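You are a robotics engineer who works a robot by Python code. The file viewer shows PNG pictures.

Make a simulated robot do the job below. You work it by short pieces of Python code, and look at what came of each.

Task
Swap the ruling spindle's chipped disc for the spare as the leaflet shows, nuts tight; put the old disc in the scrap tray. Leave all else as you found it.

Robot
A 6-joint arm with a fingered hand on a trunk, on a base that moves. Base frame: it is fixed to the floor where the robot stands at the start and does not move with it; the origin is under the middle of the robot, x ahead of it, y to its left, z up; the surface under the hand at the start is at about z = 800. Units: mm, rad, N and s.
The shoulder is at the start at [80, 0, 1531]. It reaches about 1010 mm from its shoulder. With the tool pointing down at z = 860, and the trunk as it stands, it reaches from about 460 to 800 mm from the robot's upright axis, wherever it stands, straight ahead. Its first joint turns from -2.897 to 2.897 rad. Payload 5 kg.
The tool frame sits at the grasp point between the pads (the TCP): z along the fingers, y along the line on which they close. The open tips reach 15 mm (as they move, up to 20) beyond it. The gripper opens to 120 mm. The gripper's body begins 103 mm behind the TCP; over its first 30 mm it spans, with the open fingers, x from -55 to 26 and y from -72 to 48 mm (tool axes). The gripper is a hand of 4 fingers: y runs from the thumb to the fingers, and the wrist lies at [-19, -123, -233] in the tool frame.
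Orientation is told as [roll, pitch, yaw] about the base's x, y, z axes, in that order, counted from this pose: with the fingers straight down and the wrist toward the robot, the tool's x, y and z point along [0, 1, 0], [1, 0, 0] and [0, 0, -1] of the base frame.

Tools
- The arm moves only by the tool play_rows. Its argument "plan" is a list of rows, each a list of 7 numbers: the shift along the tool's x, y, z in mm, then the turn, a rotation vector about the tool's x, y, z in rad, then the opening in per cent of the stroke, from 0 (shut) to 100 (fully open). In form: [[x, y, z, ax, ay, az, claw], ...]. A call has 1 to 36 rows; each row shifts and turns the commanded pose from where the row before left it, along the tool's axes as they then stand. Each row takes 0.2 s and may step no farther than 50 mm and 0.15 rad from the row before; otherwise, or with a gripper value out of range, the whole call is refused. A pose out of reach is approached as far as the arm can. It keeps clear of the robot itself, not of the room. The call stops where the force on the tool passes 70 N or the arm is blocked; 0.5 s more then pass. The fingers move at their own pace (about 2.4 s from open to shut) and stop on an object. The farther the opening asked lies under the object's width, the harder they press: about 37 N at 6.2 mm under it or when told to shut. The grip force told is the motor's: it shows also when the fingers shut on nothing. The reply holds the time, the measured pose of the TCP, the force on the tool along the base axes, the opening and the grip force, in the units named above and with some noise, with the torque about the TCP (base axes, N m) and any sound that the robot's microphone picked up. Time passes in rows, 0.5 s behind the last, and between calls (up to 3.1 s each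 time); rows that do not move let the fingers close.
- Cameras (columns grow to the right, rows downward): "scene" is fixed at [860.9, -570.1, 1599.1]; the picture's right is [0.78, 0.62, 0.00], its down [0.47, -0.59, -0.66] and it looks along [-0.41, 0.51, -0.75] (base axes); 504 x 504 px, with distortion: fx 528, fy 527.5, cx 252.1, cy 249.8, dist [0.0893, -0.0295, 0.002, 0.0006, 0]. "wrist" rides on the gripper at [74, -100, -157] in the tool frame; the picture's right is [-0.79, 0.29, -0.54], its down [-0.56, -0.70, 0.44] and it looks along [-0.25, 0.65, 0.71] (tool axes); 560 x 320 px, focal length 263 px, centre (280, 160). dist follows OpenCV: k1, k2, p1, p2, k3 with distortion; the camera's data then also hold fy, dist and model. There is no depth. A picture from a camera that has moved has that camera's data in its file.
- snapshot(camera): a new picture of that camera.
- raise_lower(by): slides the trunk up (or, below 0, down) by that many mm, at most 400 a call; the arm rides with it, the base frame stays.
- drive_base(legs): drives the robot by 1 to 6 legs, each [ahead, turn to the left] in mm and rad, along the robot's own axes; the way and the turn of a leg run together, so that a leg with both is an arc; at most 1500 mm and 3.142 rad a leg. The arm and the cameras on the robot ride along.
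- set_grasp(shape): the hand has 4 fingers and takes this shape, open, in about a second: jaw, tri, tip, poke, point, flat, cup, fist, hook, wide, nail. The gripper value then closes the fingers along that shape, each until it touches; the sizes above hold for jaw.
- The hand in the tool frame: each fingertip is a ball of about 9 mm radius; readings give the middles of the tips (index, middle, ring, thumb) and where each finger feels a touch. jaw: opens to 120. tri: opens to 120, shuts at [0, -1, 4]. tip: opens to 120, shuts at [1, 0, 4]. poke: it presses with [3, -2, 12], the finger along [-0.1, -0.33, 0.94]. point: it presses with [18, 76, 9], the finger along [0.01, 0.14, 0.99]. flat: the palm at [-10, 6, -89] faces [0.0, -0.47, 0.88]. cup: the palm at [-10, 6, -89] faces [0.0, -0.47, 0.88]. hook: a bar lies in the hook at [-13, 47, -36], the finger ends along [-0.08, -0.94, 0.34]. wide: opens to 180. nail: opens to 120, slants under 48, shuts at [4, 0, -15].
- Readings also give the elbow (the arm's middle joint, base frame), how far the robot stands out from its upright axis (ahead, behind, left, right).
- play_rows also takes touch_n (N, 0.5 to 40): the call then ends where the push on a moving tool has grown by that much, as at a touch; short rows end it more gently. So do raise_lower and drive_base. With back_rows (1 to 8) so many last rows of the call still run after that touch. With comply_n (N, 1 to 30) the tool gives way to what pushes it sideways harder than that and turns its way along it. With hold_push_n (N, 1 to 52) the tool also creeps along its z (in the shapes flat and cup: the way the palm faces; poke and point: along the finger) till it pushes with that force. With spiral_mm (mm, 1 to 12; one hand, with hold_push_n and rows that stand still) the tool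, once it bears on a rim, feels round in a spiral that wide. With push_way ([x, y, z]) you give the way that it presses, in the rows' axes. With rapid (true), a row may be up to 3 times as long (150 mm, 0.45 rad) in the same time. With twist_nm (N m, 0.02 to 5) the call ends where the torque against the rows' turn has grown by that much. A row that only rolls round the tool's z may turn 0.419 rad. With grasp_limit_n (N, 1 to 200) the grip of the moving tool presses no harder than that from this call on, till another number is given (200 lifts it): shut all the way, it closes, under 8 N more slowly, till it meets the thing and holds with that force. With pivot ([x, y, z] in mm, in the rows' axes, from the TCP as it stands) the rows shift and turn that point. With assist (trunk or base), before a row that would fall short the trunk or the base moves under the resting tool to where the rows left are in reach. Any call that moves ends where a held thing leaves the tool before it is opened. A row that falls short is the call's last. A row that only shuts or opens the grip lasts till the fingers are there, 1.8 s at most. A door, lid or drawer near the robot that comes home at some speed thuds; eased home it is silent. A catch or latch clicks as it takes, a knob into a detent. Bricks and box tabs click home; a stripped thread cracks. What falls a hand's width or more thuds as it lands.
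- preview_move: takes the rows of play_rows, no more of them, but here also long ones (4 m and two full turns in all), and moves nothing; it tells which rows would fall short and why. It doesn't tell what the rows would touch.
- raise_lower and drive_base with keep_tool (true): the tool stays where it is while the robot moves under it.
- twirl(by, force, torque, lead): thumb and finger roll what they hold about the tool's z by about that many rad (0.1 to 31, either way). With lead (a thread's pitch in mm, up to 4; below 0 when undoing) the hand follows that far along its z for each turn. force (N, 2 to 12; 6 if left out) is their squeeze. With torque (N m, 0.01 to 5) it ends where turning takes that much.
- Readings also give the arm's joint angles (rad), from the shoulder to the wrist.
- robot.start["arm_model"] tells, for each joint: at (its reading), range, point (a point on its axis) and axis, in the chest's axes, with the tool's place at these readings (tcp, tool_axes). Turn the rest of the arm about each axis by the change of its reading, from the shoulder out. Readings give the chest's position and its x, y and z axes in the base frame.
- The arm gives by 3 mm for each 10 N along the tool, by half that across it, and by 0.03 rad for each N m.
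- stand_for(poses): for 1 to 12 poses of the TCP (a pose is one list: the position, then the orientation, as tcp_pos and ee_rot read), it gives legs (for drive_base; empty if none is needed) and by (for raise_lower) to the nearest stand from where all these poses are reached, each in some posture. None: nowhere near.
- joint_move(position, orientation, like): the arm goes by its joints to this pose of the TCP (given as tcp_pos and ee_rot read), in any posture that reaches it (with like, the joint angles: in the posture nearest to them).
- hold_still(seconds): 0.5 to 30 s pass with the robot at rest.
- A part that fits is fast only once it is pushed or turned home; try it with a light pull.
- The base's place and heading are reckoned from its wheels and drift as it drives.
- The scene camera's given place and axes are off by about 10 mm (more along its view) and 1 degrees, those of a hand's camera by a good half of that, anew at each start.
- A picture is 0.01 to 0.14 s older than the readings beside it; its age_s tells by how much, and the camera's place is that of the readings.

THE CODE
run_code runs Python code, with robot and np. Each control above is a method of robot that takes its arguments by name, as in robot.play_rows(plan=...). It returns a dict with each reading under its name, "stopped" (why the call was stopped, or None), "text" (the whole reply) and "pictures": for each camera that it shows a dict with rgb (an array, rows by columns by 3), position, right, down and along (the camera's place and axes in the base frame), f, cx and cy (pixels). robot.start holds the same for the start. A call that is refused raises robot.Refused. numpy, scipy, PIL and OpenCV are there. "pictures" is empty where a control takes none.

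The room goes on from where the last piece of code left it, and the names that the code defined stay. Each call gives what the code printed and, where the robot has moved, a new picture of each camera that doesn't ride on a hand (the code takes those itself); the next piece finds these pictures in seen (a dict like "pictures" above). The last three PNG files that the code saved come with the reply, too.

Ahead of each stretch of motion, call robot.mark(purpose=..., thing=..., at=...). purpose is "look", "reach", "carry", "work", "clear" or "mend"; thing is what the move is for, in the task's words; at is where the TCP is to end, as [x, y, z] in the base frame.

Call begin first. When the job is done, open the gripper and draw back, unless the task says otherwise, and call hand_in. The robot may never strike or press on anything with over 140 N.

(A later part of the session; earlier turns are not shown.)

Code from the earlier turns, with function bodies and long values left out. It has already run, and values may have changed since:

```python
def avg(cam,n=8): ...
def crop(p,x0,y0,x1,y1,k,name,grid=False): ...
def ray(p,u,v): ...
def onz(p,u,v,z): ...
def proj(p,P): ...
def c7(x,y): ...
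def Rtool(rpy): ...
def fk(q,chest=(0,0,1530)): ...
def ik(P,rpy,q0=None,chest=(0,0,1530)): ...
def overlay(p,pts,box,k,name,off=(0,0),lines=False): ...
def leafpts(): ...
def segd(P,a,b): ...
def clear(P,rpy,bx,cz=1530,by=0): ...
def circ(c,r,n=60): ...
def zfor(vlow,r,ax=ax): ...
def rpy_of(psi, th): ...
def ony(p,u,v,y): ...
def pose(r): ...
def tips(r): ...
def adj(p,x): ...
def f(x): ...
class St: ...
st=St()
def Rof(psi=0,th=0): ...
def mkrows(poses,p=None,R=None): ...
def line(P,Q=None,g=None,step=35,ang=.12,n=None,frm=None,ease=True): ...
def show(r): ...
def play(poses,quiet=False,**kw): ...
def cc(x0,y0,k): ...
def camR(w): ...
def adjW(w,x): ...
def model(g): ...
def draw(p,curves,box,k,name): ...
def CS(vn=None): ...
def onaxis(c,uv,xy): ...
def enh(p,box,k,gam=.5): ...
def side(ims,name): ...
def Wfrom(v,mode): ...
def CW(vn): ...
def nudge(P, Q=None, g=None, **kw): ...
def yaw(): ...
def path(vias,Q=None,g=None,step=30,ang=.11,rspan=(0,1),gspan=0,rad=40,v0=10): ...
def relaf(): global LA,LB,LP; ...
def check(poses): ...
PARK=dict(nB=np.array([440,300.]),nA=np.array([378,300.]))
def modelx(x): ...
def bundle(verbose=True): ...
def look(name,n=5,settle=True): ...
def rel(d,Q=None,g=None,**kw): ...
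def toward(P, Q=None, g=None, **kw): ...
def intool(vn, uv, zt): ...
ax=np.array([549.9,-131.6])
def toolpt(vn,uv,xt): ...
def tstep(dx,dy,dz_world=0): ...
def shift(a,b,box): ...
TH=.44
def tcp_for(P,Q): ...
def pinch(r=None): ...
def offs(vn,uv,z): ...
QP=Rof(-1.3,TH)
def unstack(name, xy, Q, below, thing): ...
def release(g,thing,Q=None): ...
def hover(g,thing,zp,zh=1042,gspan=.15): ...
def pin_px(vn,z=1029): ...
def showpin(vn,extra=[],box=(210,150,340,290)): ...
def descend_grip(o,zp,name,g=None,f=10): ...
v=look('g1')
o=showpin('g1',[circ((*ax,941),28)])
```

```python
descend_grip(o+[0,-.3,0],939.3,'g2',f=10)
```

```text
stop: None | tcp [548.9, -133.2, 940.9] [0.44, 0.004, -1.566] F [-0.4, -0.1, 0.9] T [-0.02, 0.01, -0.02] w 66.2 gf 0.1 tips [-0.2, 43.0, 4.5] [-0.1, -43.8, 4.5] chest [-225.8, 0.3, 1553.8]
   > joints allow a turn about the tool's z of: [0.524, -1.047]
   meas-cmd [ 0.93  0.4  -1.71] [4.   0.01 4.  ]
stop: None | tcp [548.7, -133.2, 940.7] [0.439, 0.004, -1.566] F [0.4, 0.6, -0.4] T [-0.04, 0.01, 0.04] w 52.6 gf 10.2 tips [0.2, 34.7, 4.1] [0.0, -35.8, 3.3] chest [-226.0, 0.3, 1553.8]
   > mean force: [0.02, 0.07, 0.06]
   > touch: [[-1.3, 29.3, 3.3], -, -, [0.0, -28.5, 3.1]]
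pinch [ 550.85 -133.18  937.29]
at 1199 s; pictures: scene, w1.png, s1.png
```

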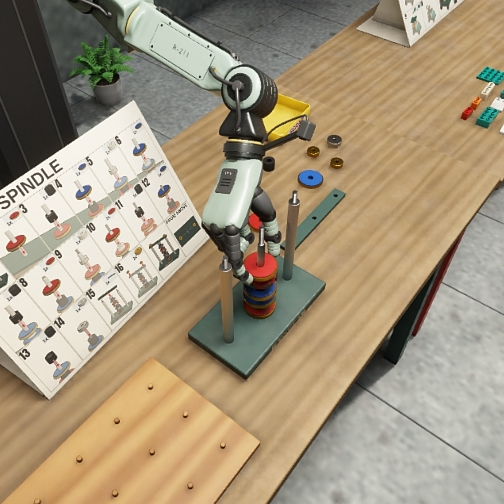

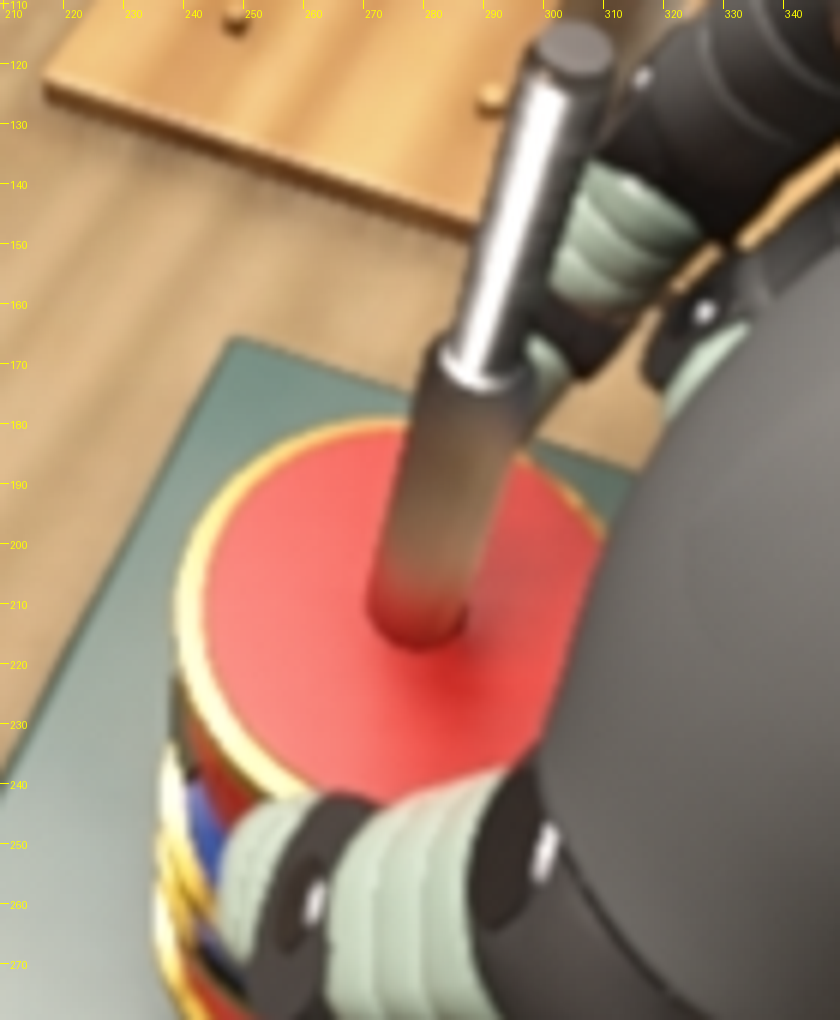

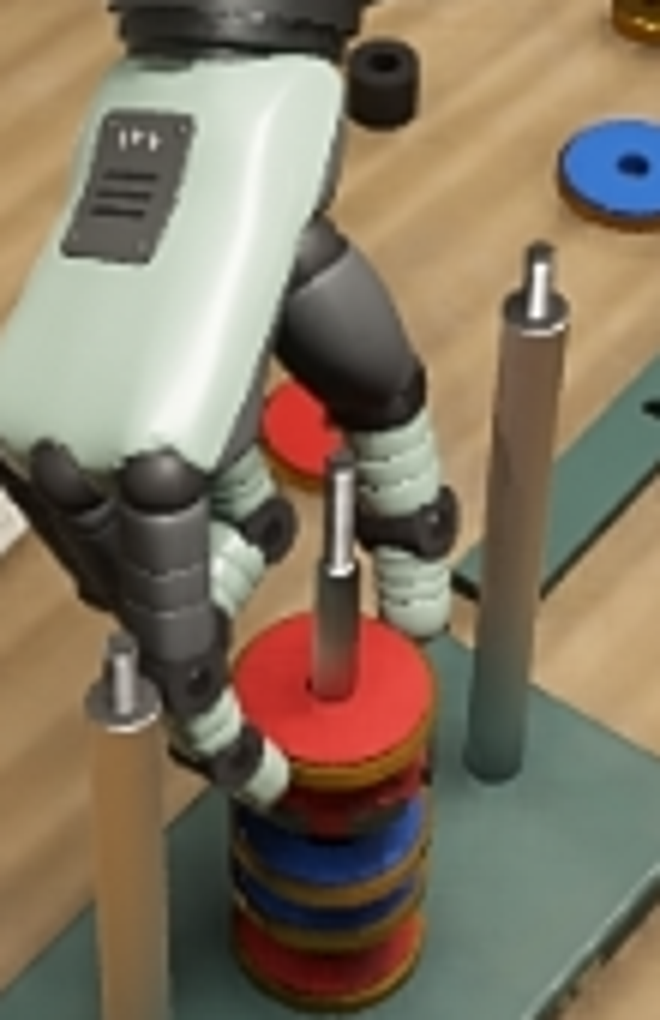

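```python
PARK['r5']=np.array([422,135.])
ok=unstack('r5',PARK['r5'],Rof(-1.2,TH),5.5,'sound red disc')
v=look('p17',settle=False);crop(v['W'],210,130,350,290,6,'w1.png',True);crop(v['S'],235,215,290,300,13,'s1.png',True)
```

```text
stop: None | tcp [548.2, -133.1, 1043.1] [0.44, 0.004, -1.566] F [0.0, 0.2, -0.7] T [-0.04, 0.02, 0.02] w 52.3 gf 9.8 tips [0.2, 34.7, 4.1] [-1.3, -35.0, 3.2] chest [-226.0, 0.3, 1553.8]
   > touch: [[-1.6, 29.4, 3.8], -, -, [0.5, -28.2, 3.3]]
   > joints allow a turn about the tool's z of: [1.396, -3.491]
   meas-cmd [ 0.23  0.5  -1.72] [4.   0.01 4.  ]
16 rows; leaflet clearance 150 ik 0.0 every row is in reach
stop: None | tcp [420.8, 135.7, 825.3] [0.438, 0.003, -1.197] F [0.5, -0.7, 0.5] T [-0.03, -0.02, 0.0] w 52.3 gf 10.1 tips [0.2, 34.7, 4.1] [-1.3, -35.0, 3.2] chest [-225.9, 0.3, 1553.8]
   > touch: [[-2.7, 29.8, 3.2], -, -, [-1.0, -27.6, 3.2]]
   > joints allow a turn about the tool's z of: [1.396, -1.047]
   meas-cmd [ 0.81  1.48 -1.11] [2.07 2.95 3.  ]
stop: stopped in row 7: the force on the tool changed by as much as was asked; the commanded pose now lies on the row's line, as far along as the tool got | tcp [419.2, 133.9, 815.5] [0.436, 0.005, -1.197] F [0.6, 0.1, 1.2] T [0.04, 0.0, 0.02] w 51.7 gf 10.1 tips [0.2, 34.7, 4.1] [-2.2, -35.7, 2.8] chest [-226.1, 0.4, 1553.7]
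   > touch: [[-1.7, 28.7, 3.5], -, -, [-2.3, -30.1, 5.6]]
   > joints allow a turn about the tool's z of: [1.222, -1.047]
   > stopped in row 7: the force on the tool changed by as much as was asked; the commanded pose now lies on the row's line, as far along as the tool got
   meas-cmd [0. 0. 0.] [0. 0. 0.]
at 1209 s; pictures: scene, w1.png, s1.png
```

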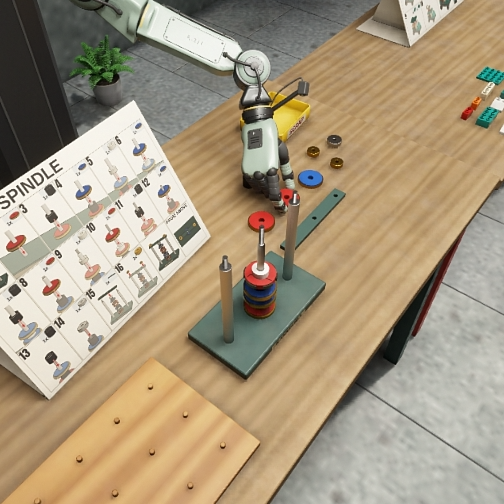

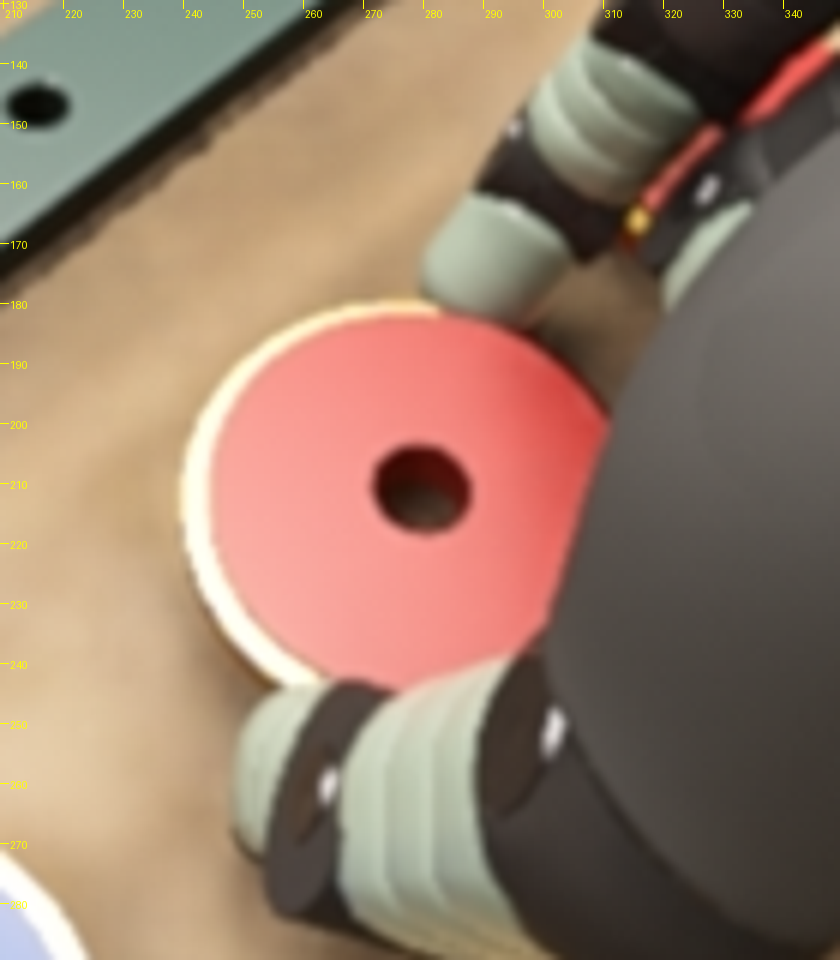

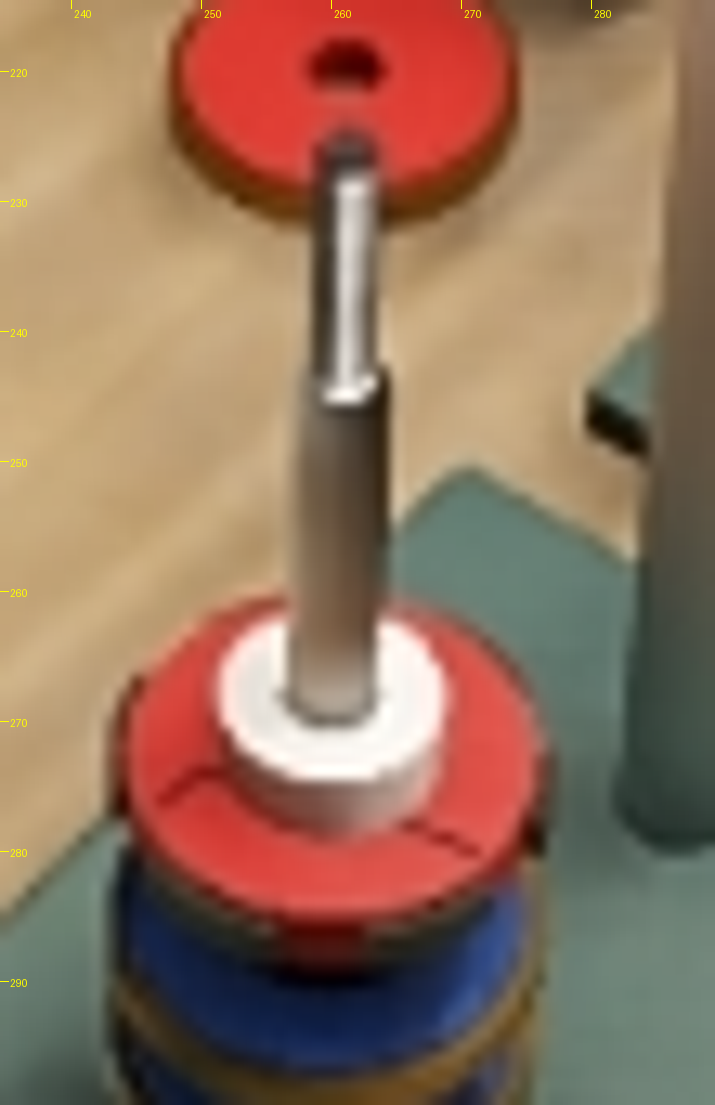

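```python
release(55,'sound red disc',Rof(-1.2,TH))
v=look('p18',8,settle=False);crop(v['W'],210,130,350,290,6,'w0.png',True)
draw(CS('p18'),[circ((*ax,931.5),14,30),circ((*ax,920),14,30),circ((*ax,920),27,40),circ((*ax,911),27,40)],(235,235,290,300),14,'s1.png')
hover(36,'white spacer',930,gspan=.2)
v=look('h1');o=showpin('h1',[circ((*ax,920),28)])
```

```text
16 rows; leaflet clearance 146 ik 0.0 every row is in reach
stop: None | tcp [550.0, -132.1, 1046.0] [0.44, -0.002, -1.566] F [-0.4, -0.5, -0.2] T [-0.01, -0.01, -0.02] w 44.3 gf 0.1 tips [-1.0, 30.6, 4.5] [0.2, -31.3, 2.6] chest [-226.1, 0.2, 1553.8]
   > joints allow a turn about the tool's z of: [1.396, -3.491]
   meas-cmd [ 2.26 -0.5   0.59] [-2.   -0.01  4.  ]
pin [277.4 219.2] [ 6  5  8  8 52] offset [ -2.05  -0.99 -13.69]
at 1215 s; pictures: scene, w0.png, s1.png, w1.png
```

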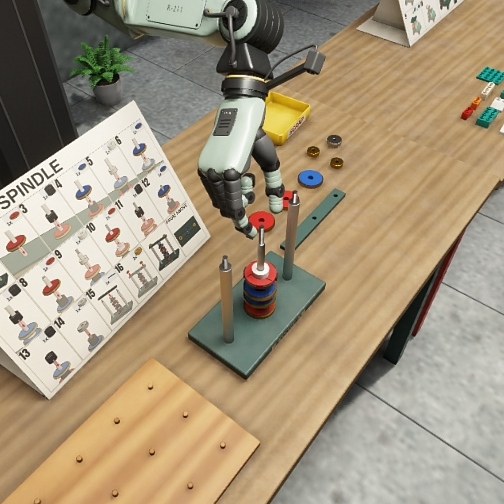

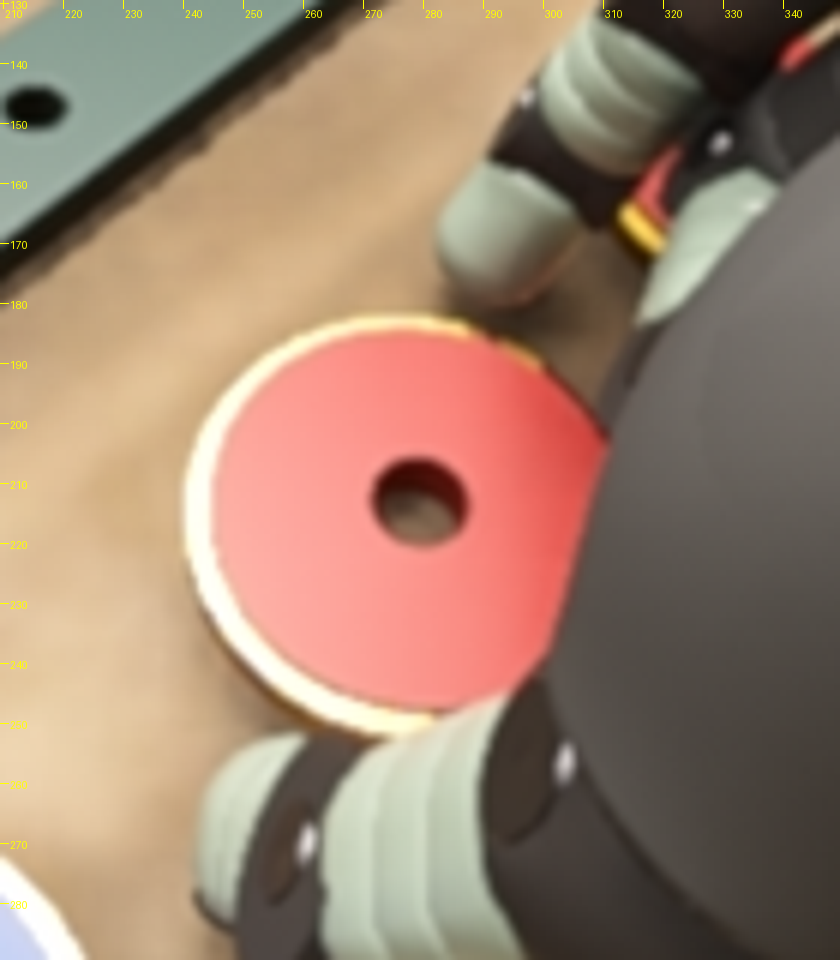

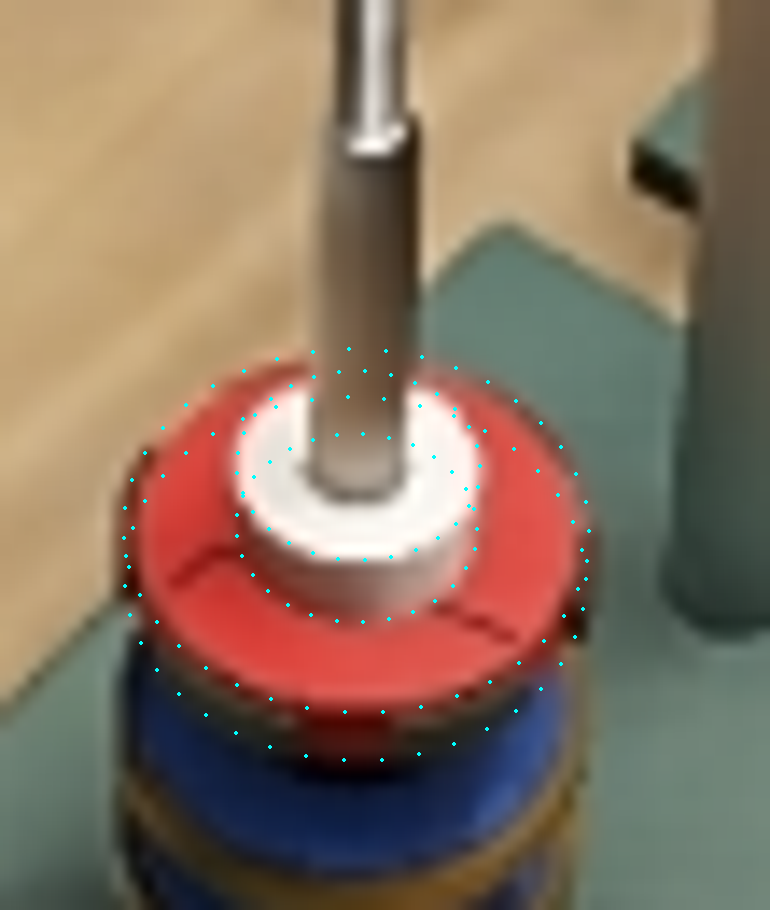

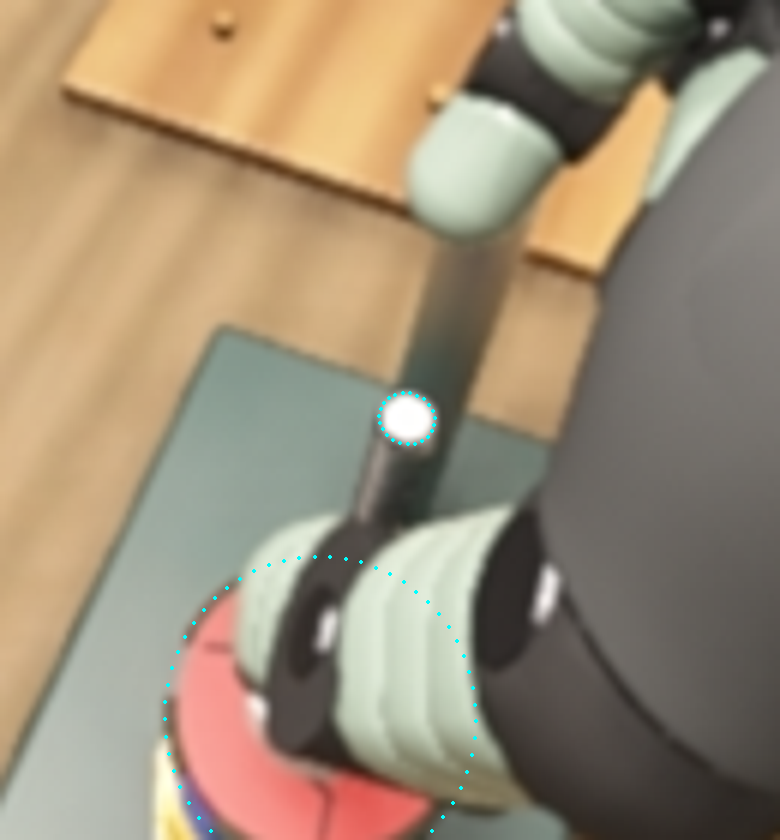

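```python
o2=o+[0,-.7,0];dz=937-pinch()[2]
r=play(path([st.p+[o2[0],o2[1],-15],st.p+[o2[0],o2[1],dz]],None,30,step=16,rad=8,v0=5))
r=play(rel([0,0,928.5-pinch()[2]],step=1.5),touch_n=2)
print(pinch())
play(rel([0,0,0],None,0,n=1),grasp_limit_n=7,quiet=True)
v=look('h2');show(st.r);print('pinch',pinch())
crop(v['W'],210,110,350,280,6,'w1.png',True);crop(v['S'],225,220,295,310,11,'s1.png')
```

```text
stop: None | tcp [546.6, -133.3, 940.5] [0.44, -0.002, -1.566] F [-0.3, 0.3, 0.7] T [0.0, -0.01, 0.0] w 36.5 gf 0.0 tips [0.2, 27.5, 5.2] [-0.4, -29.3, 3.9] chest [-225.8, 0.3, 1553.8]
   > joints allow a turn about the tool's z of: [0.698, -1.047]
   meas-cmd [ 0.91 -0.01  0.79] [-2.   -0.01  4.  ]
stop: None | tcp [547.1, -133.2, 930.6] [0.44, -0.002, -1.566] F [0.6, 0.3, -0.7] T [0.02, -0.05, 0.01] w 36.7 gf 0.2 tips [0.2, 27.5, 5.2] [-0.4, -29.3, 3.9] chest [-226.0, 0.2, 1553.8]
   > touch: [-, -, -, [-3.5, -28.9, 12.6]]
   > joints allow a turn about the tool's z of: [0.524, -1.047]
   meas-cmd [ 1.41  0.09 -0.52] [-2.   -0.01  4.  ]
[ 549.26 -133.2   927.19]
stop: None | tcp [547.0, -133.2, 930.9] [0.44, -0.002, -1.566] F [-0.5, 0.1, 0.5] T [-0.01, -0.02, -0.03] w 32.6 gf 7.1 tips [0.3, 27.0, 5.5] [-0.8, -27.2, 4.7] chest [-226.1, 0.3, 1553.8]
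   > mean force: [-0.21, -0.17, 0.89]
   > touch: [[-4.0, 28.0, 13.5], -, -, [-3.9, -29.1, 15.1]]
pinch [ 549.16 -133.2   927.49]
at 1219 s; pictures: scene, w1.png, s1.png
```

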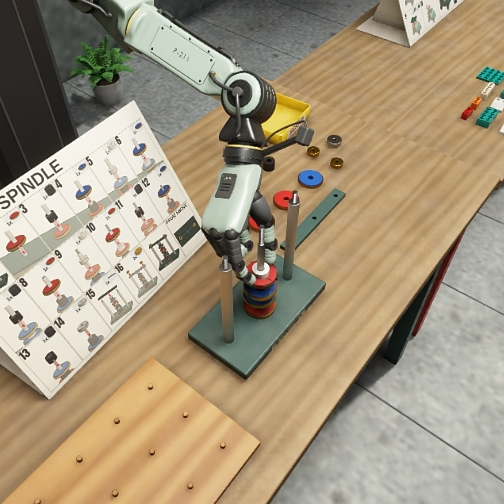

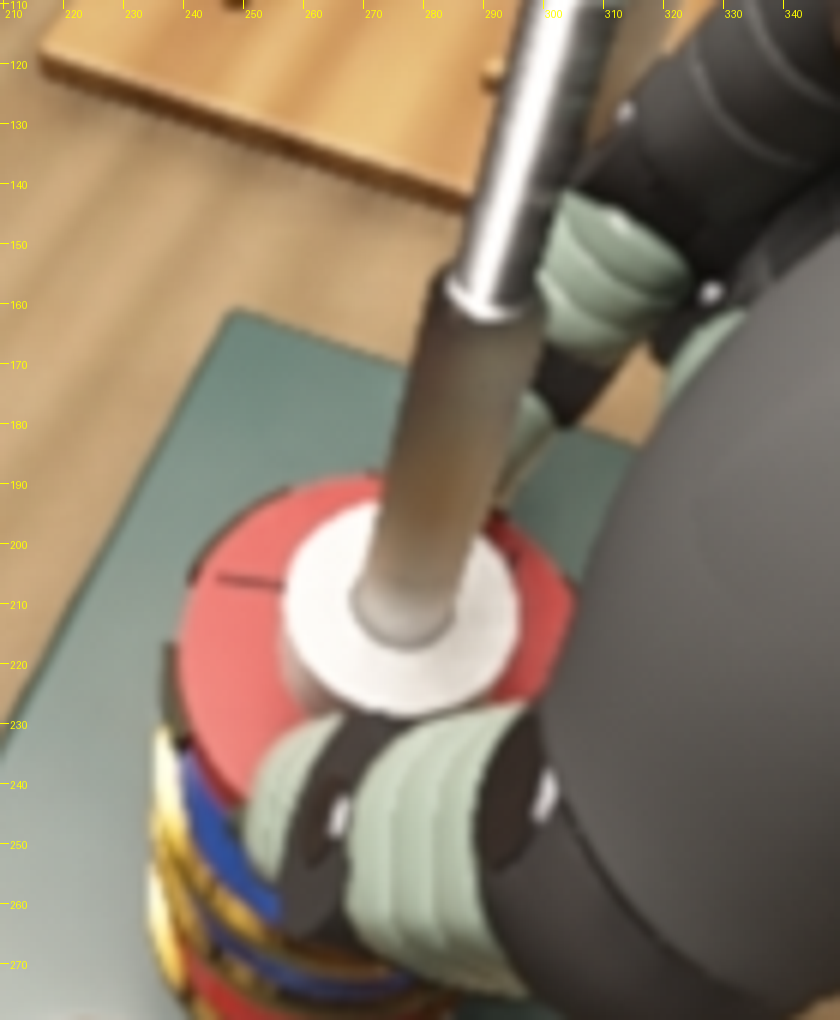

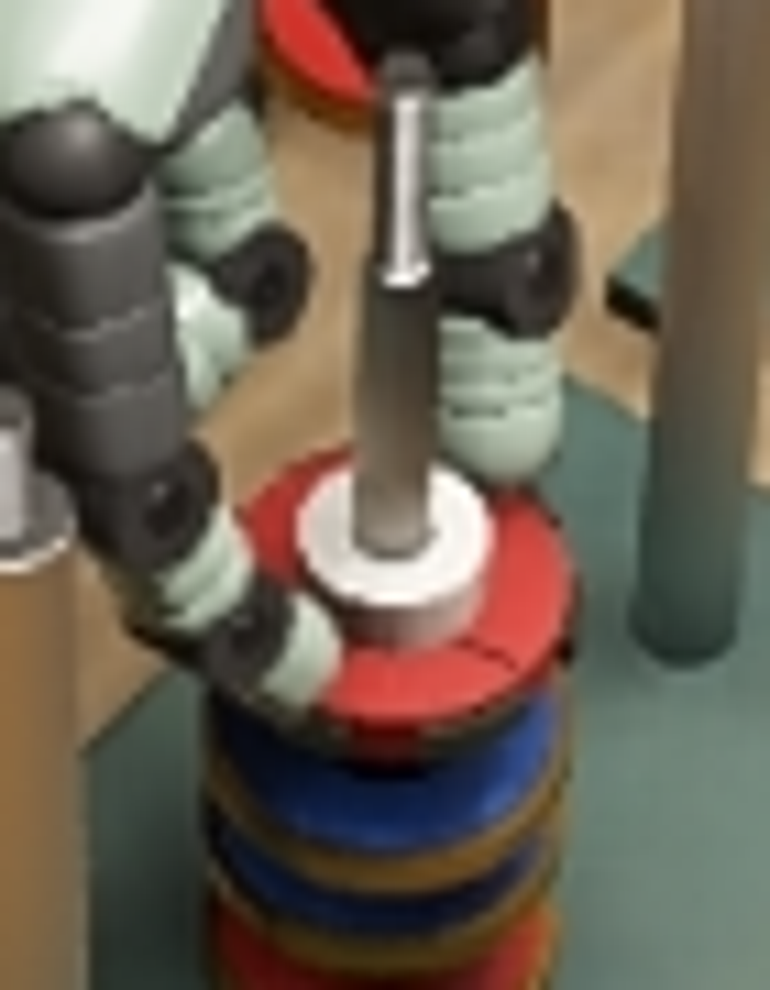

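```python
robot.mark(purpose='mend',thing='white spacer',at=list(map(float,pose(st.r)[0]+[0,0,3])))
play([(st.p,st.R,32),(st.p+[0,0,1.5],st.R,32),(st.p+[0,0,3],st.R,32)])
play(rel([0,0,0],None,0,n=1),grasp_limit_n=7,quiet=True)
v=look('h3');show(st.r);print('pinch',pinch())
crop(v['W'],210,110,350,280,6,'w1.png',True);crop(v['S'],225,220,295,310,11,'s1.png')
```

```text
stop: None | tcp [547.2, -133.4, 933.7] [0.44, -0.002, -1.566] F [0.5, -0.4, 0.4] T [0.0, 0.02, 0.0] w 38.7 gf 0.0 tips [0.7, 28.8, 5.4] [0.1, -31.1, 4.1] chest [-226.1, 0.3, 1553.8]
   > joints allow a turn about the tool's z of: [0.524, -1.047]
   meas-cmd [ 1.51 -0.11 -0.42] [-2.   -0.01  4.  ]
stop: None | tcp [547.4, -133.5, 933.7] [0.44, -0.002, -1.566] F [0.7, -0.9, 0.5] T [0.02, 0.02, 0.02] w 23.2 gf 7.4 tips [1.9, 19.8, 4.9] [1.0, -22.6, 2.7] chest [-226.0, -0.0, 1553.8]
   > mean force: [-0.22, -1.58, 0.02]
   > touch: [[-0.8, 13.2, 3.8], -, -, [0.8, -14.6, 4.9]]
pinch [ 549.56 -133.5   930.29]
at 1223 s; pictures: scene, w1.png, s1.png
```

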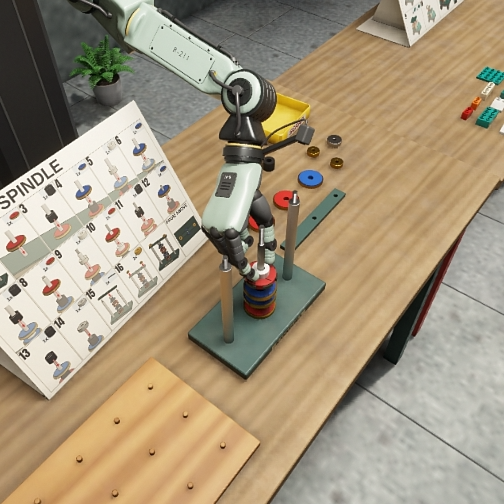

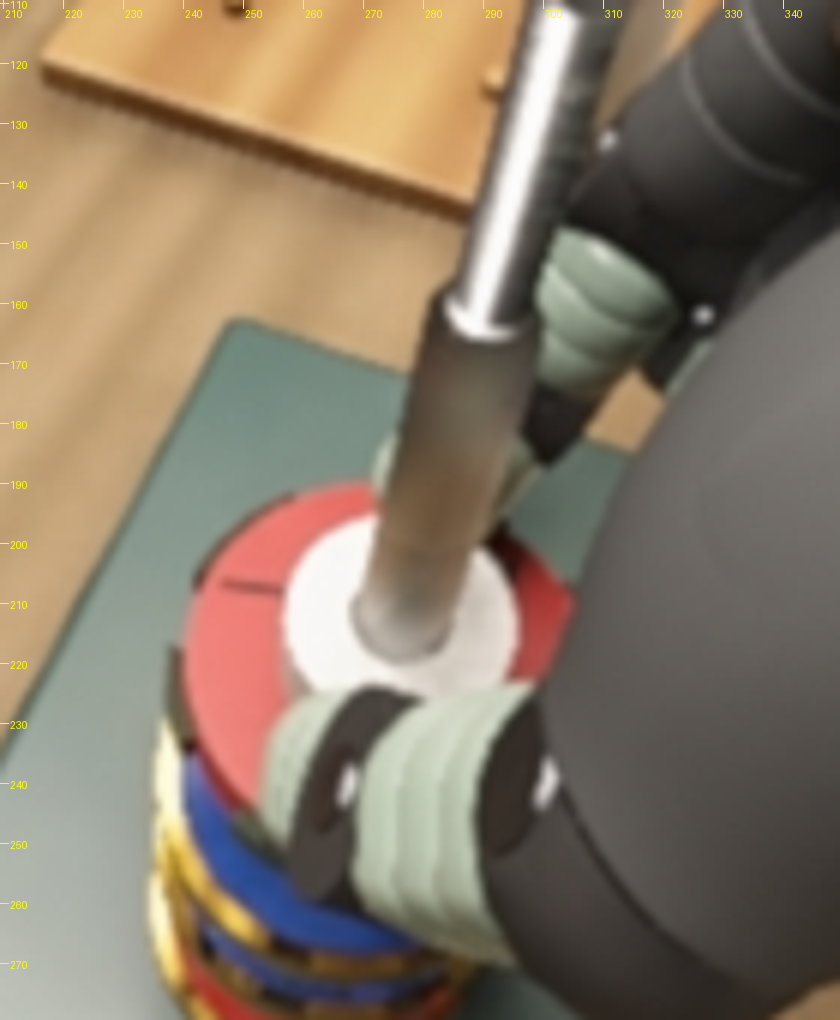

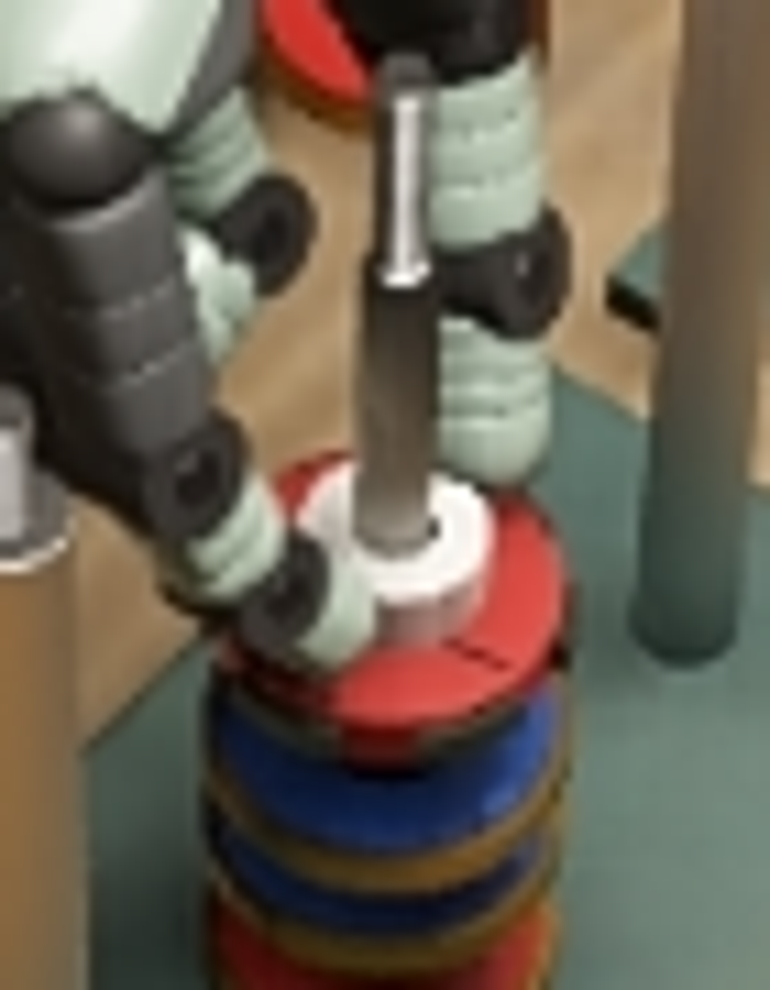

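```python
PARK['w']=np.array([324,60.])
robot.mark(purpose='carry',thing='white spacer',at=[322,60,816])
r=play(rel([0,-.8,4],n=2),touch_n=6,quiet=True)
ok=unstack('w',PARK['w'],QP,10.3,'white spacer')
v=look('p19',8,settle=False);crop(v['W'],210,130,350,290,6,'w1.png',True);crop(v['S'],235,235,290,300,14,'s1.png',True)
```

```text
stop: None | tcp [546.6, -134.4, 1046.4] [0.44, -0.002, -1.563] F [0.0, 0.2, -0.2] T [0.0, -0.02, -0.02] w 21.5 gf 7.0 tips [0.4, 17.9, 5.3] [0.6, -23.0, 4.4] chest [-226.1, 0.3, 1553.8]
   > touch: [[0.3, 11.3, 5.4], -, -, [1.4, -16.7, 5.9]]
   > joints allow a turn about the tool's z of: [1.396, -3.665]
   meas-cmd [ 0.91 -0.31 -1.92] [-2.   -0.01  7.  ]
16 rows; leaflet clearance 150 ik 0.0 every row is in reach
stop: None | tcp [321.5, 59.9, 826.6] [0.439, 0.007, -1.295] F [0.0, 0.6, -0.4] T [0.0, 0.05, 0.0] w 21.4 gf 6.9 tips [0.4, 17.9, 5.3] [-0.9, -23.0, 3.5] chest [-226.0, 0.4, 1553.8]
   > touch: [[-0.7, 12.5, 4.8], -, -, [0.3, -16.1, 7.1]]
   > joints allow a turn about the tool's z of: [1.396, -1.047]
   meas-cmd [-0.42  0.48 -0.61] [6.47 2.85 5.  ]
stop: stopped in row 8: the force on the tool changed by as much as was asked; the commanded pose now lies on the row's line, as far along as the tool got | tcp [321.9, 60.0, 816.5] [0.439, 0.008, -1.295] F [0.2, 0.1, 0.8] T [0.01, -0.03, -0.02] w 23.0 gf 3.9 tips [1.9, 19.3, 5.2] [0.8, -22.5, 3.0] chest [-226.2, 0.3, 1553.7]
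   > touch: [[0.6, 13.0, 5.3], -, -, [2.1, -15.4, 6.3]]
   > joints allow a turn about the tool's z of: [1.396, -1.047]
   > stopped in row 8: the force on the tool changed by as much as was asked; the commanded pose now lies on the row's line, as far along as the tool got
   meas-cmd [0. 0. 0.] [0. 0. 0.]
at 1234 s; pictures: scene, w1.png, s1.png
```

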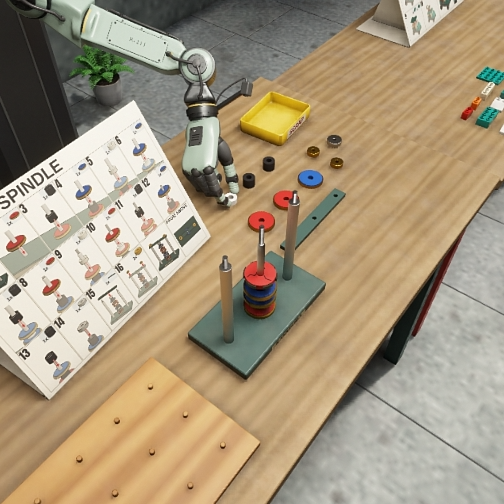

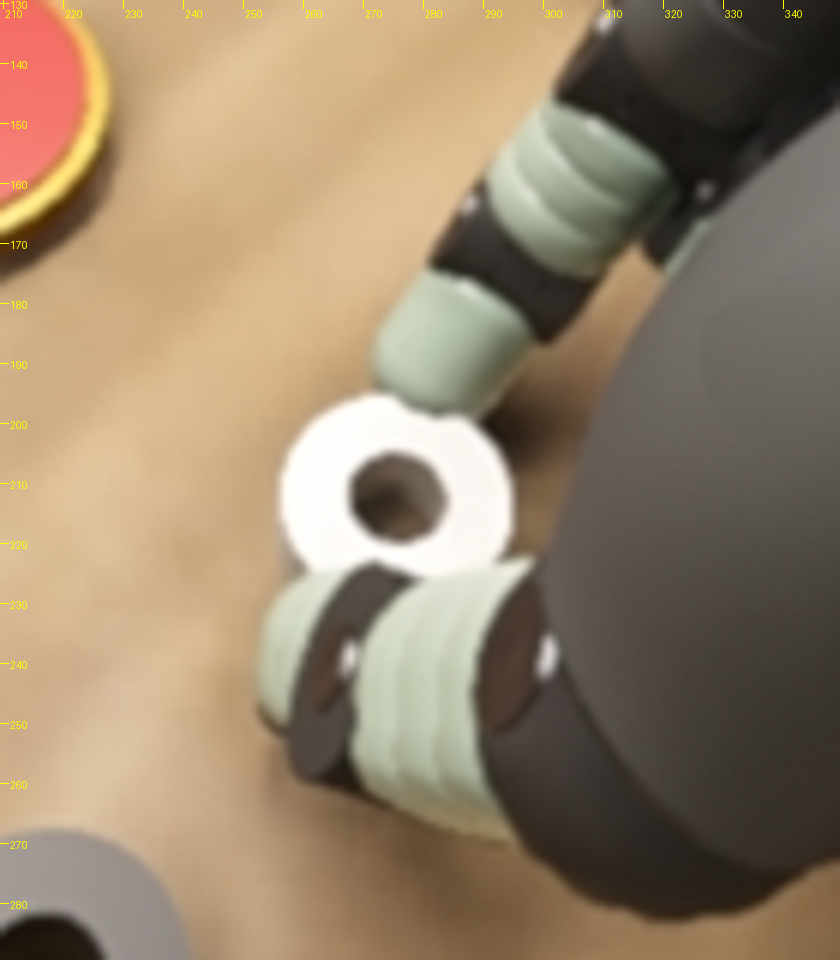

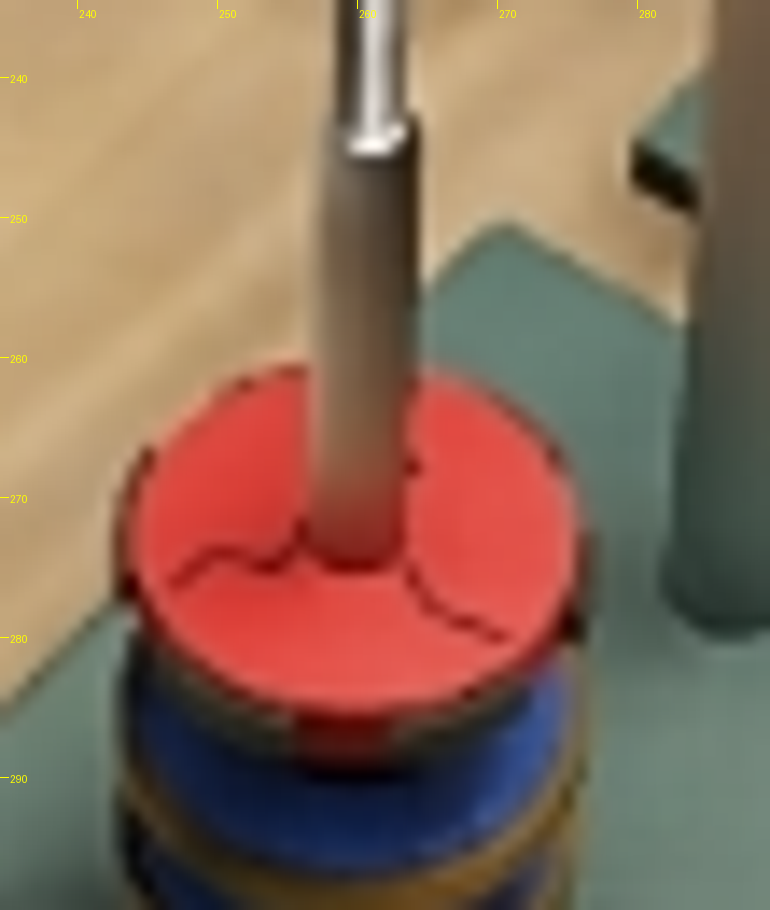

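```python
release(32,'white spacer',QP)
v=look('p20',settle=False);crop(v['W'],210,130,350,290,6,'w0.png',True)
hover(57,'chipped disc',916,gspan=.2)
v=look('i1');o=showpin('i1',[circ((*ax,920),28)],(200,150,340,320))
```

```text
16 rows; leaflet clearance 146 ik 0.0 every row is in reach
stop: None | tcp [548.3, -131.0, 1044.9] [0.436, 0.007, -1.565] F [0.8, -0.4, -1.0] T [0.0, 0.04, 0.01] w 67.3 gf 0.1 tips [0.8, 42.9, 4.6] [0.9, -45.0, 3.9] chest [-226.1, 0.2, 1553.8]
   > joints allow a turn about the tool's z of: [1.396, -3.665]
   meas-cmd [ 0.56  0.6  -0.51] [6.99 4.02 5.01]
pin [276.4 215.8] [ 8  7  8  7 47] offset [ -0.61  -1.71 -10.69]
at 1240 s; pictures: scene, w0.png, w1.png
```

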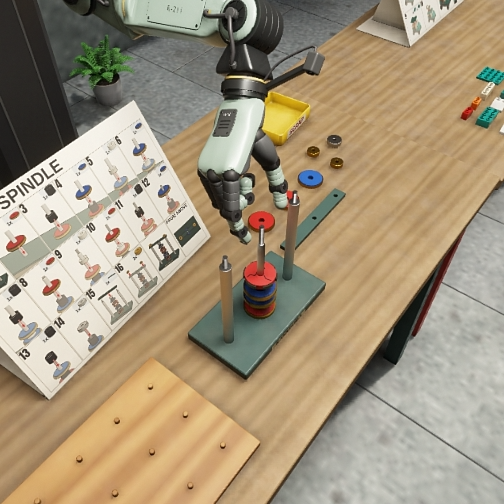

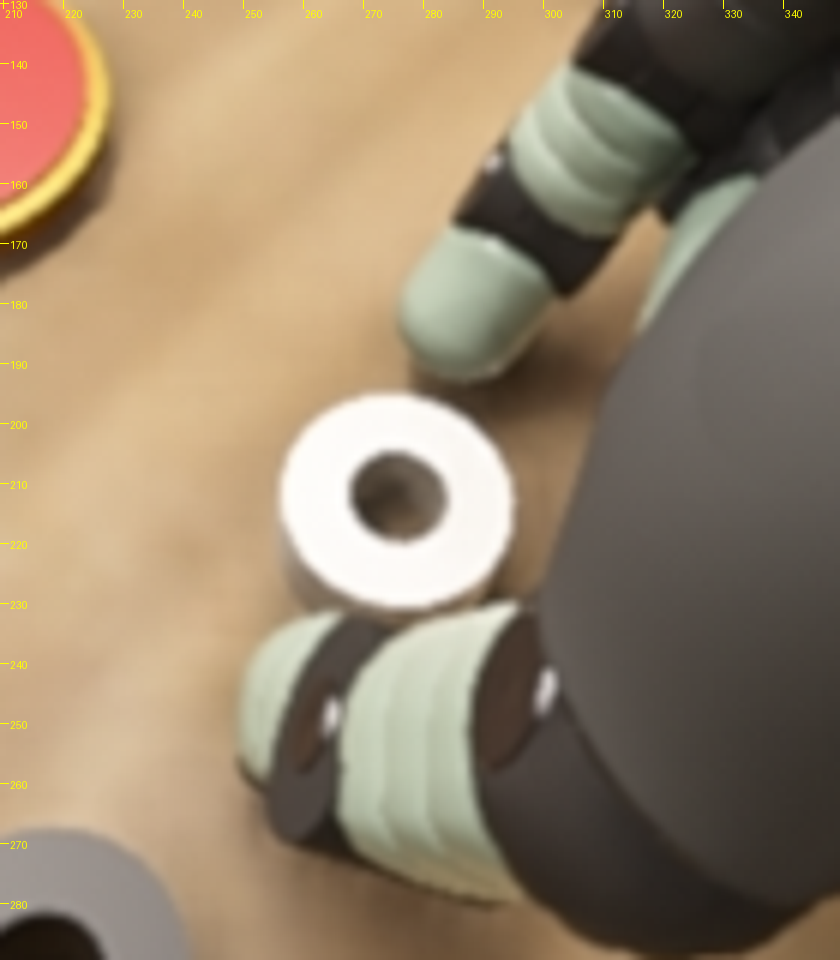

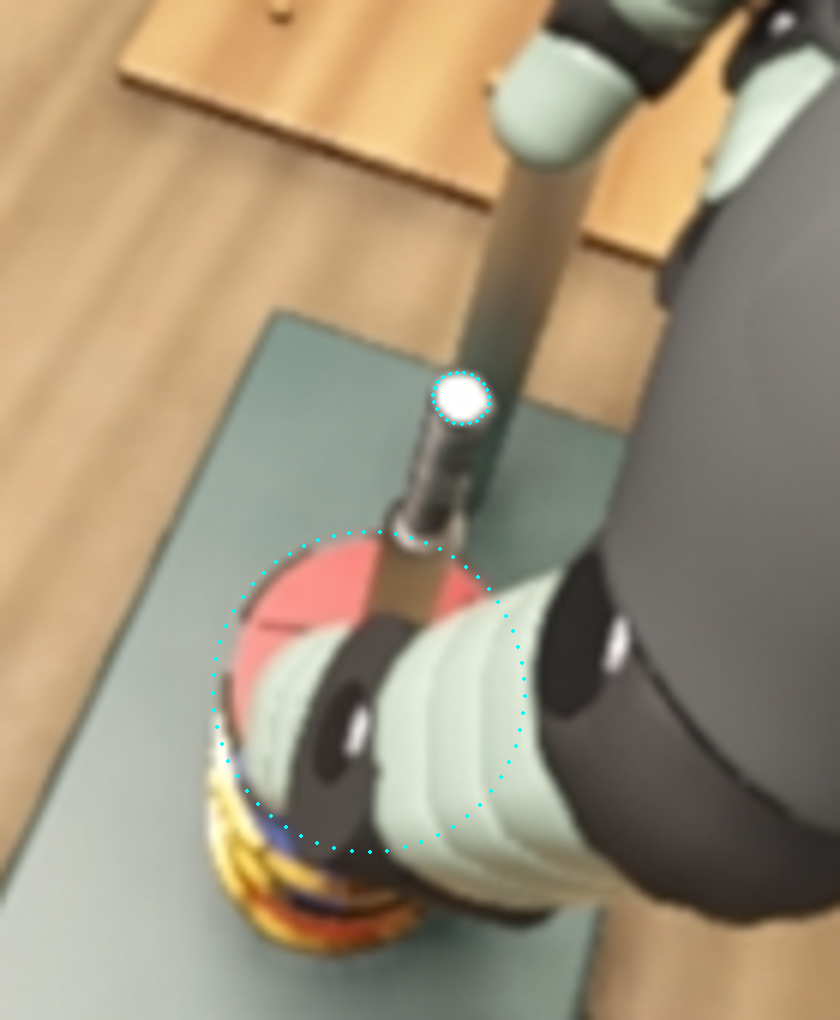

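```python
o2=o+[-.3,-.3,0];dz=935-pinch()[2]
r=play(path([st.p+[o2[0],o2[1],-15],st.p+[o2[0],o2[1],dz]],None,None,step=16,rad=8,v0=5))
r=play(rel([0,0,915.5-pinch()[2]],step=4),touch_n=3)
if not r['stopped']:
    play(rel([0,0,0],None,0,n=1),grasp_limit_n=10,quiet=True)
v=look('i2');show(st.r);print('pinch',pinch())
crop(v['W'],210,90,350,280,5,'w1.png',True);crop(v['S'],150,100,330,320,5,'s1.png')
```

```text
stop: None | tcp [547.7, -134.0, 939.5] [0.436, 0.007, -1.565] F [-0.7, 0.4, 0.0] T [0.02, -0.04, -0.03] w 67.3 gf 0.1 tips [0.8, 42.9, 4.6] [0.9, -45.0, 3.9] chest [-226.0, 0.3, 1553.8]
   > joints allow a turn about the tool's z of: [0.524, -1.047]
   meas-cmd [ 0.86 -0.39 -1.22] [6.99 4.02 5.01]
stop: None | tcp [546.4, -133.3, 920.1] [0.436, 0.007, -1.565] F [-0.3, 0.7, -0.4] T [-0.01, 0.01, 0.02] w 67.3 gf 0.1 tips [0.8, 42.9, 4.6] [0.9, -45.0, 3.9] chest [-226.0, 0.3, 1553.8]
   > joints allow a turn about the tool's z of: [0.524, -1.047]
   meas-cmd [-0.44  0.31 -0.04] [6.99 4.02 5.01]
stop: None | tcp [546.4, -133.4, 920.3] [0.436, 0.007, -1.565] F [0.0, 0.5, 0.5] T [0.02, -0.01, 0.0] w 51.5 gf 9.9 tips [-0.1, 33.4, 5.4] [0.4, -37.3, 3.1] chest [-226.0, 0.3, 1553.8]
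   > mean force: [-0.11, 0.18, 0.69]
   > touch: [[-0.3, 27.9, 5.2], -, -, [1.8, -28.7, 4.4]]
pinch [ 548.54 -133.36  916.89]
at 1246 s; pictures: scene, w1.png, s1.png
```

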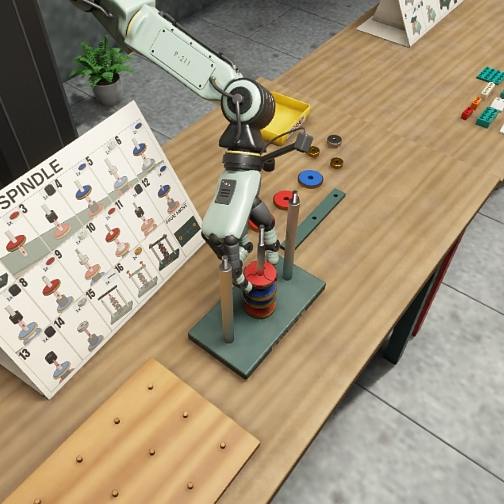

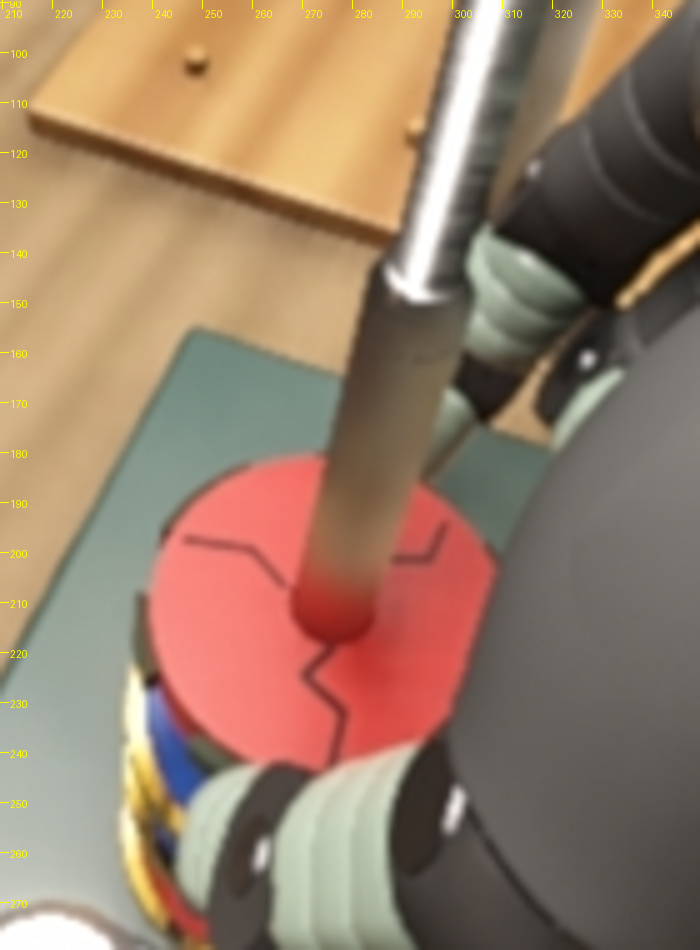

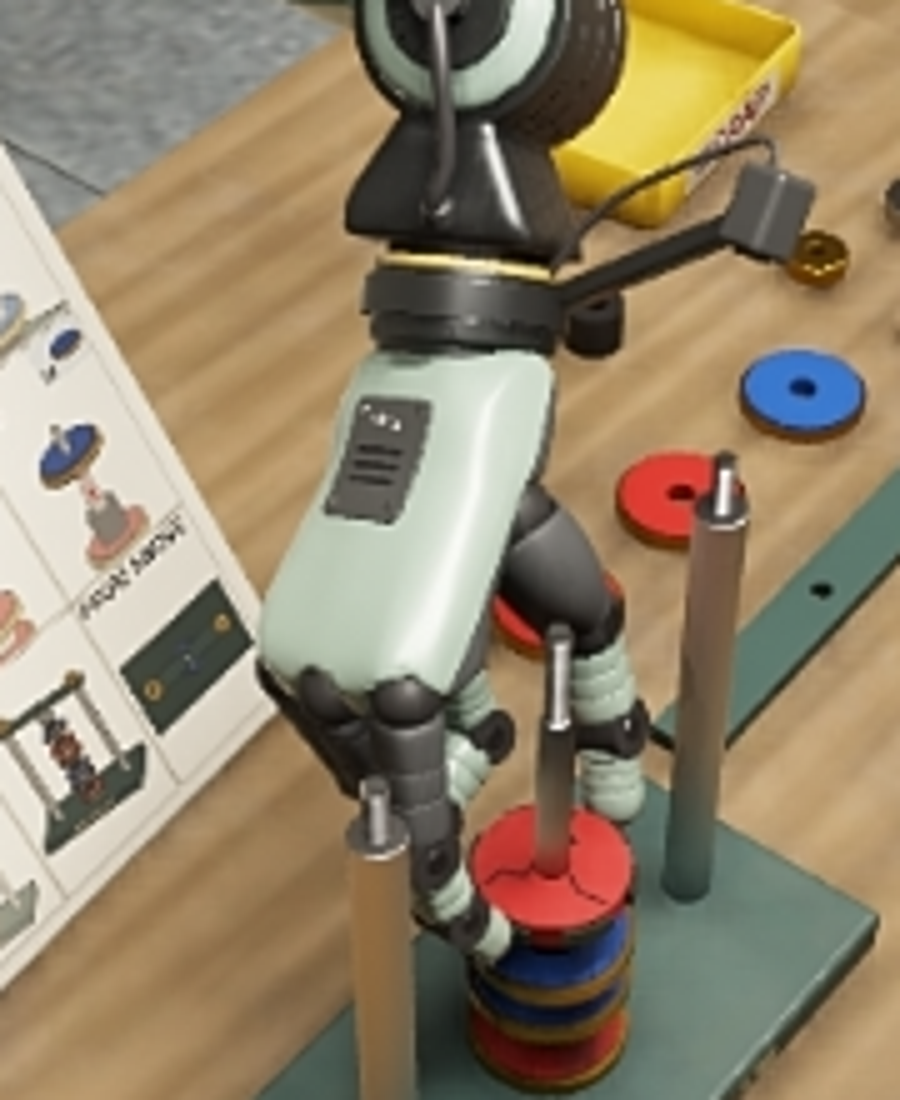

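```python
t7=cc(230,70,7);u7=cc(230,90,7);C=CS()
b=onz(C,*t7(355,528),802.5);top=onaxis(C,t7(357,458),b[:2]);print(b,top)
zt=top[2];cs=np.array([onz(C,*t7(72,350),zt),onz(C,*t7(357,458),zt),onz(C,*u7(560,103),zt),onz(C,*t7(290,150),zt)]);print(cs)
tc=cs.mean(0);ex=(cs[1]+cs[2]-cs[0]-cs[3])/2;ey=(cs[2]+cs[3]-cs[0]-cs[1])/2;print(tc,np.linalg.norm(ex),np.linalg.norm(ey),np.arctan2(ex[1],ex[0]))
```

```text
[296.51 283.71 802.5 ] [295.89 283.3  831.44]
[[183.1  271.19 831.44]
 [295.89 283.3  831.44]
 [279.55 428.82 831.44]
 [168.89 416.47 831.44]]
[231.86 349.95 831.44] 112.39306272485925 146.20295093553977 0.10900375782470828
at 1246 s; pictures: none, as the robot has not moved
```

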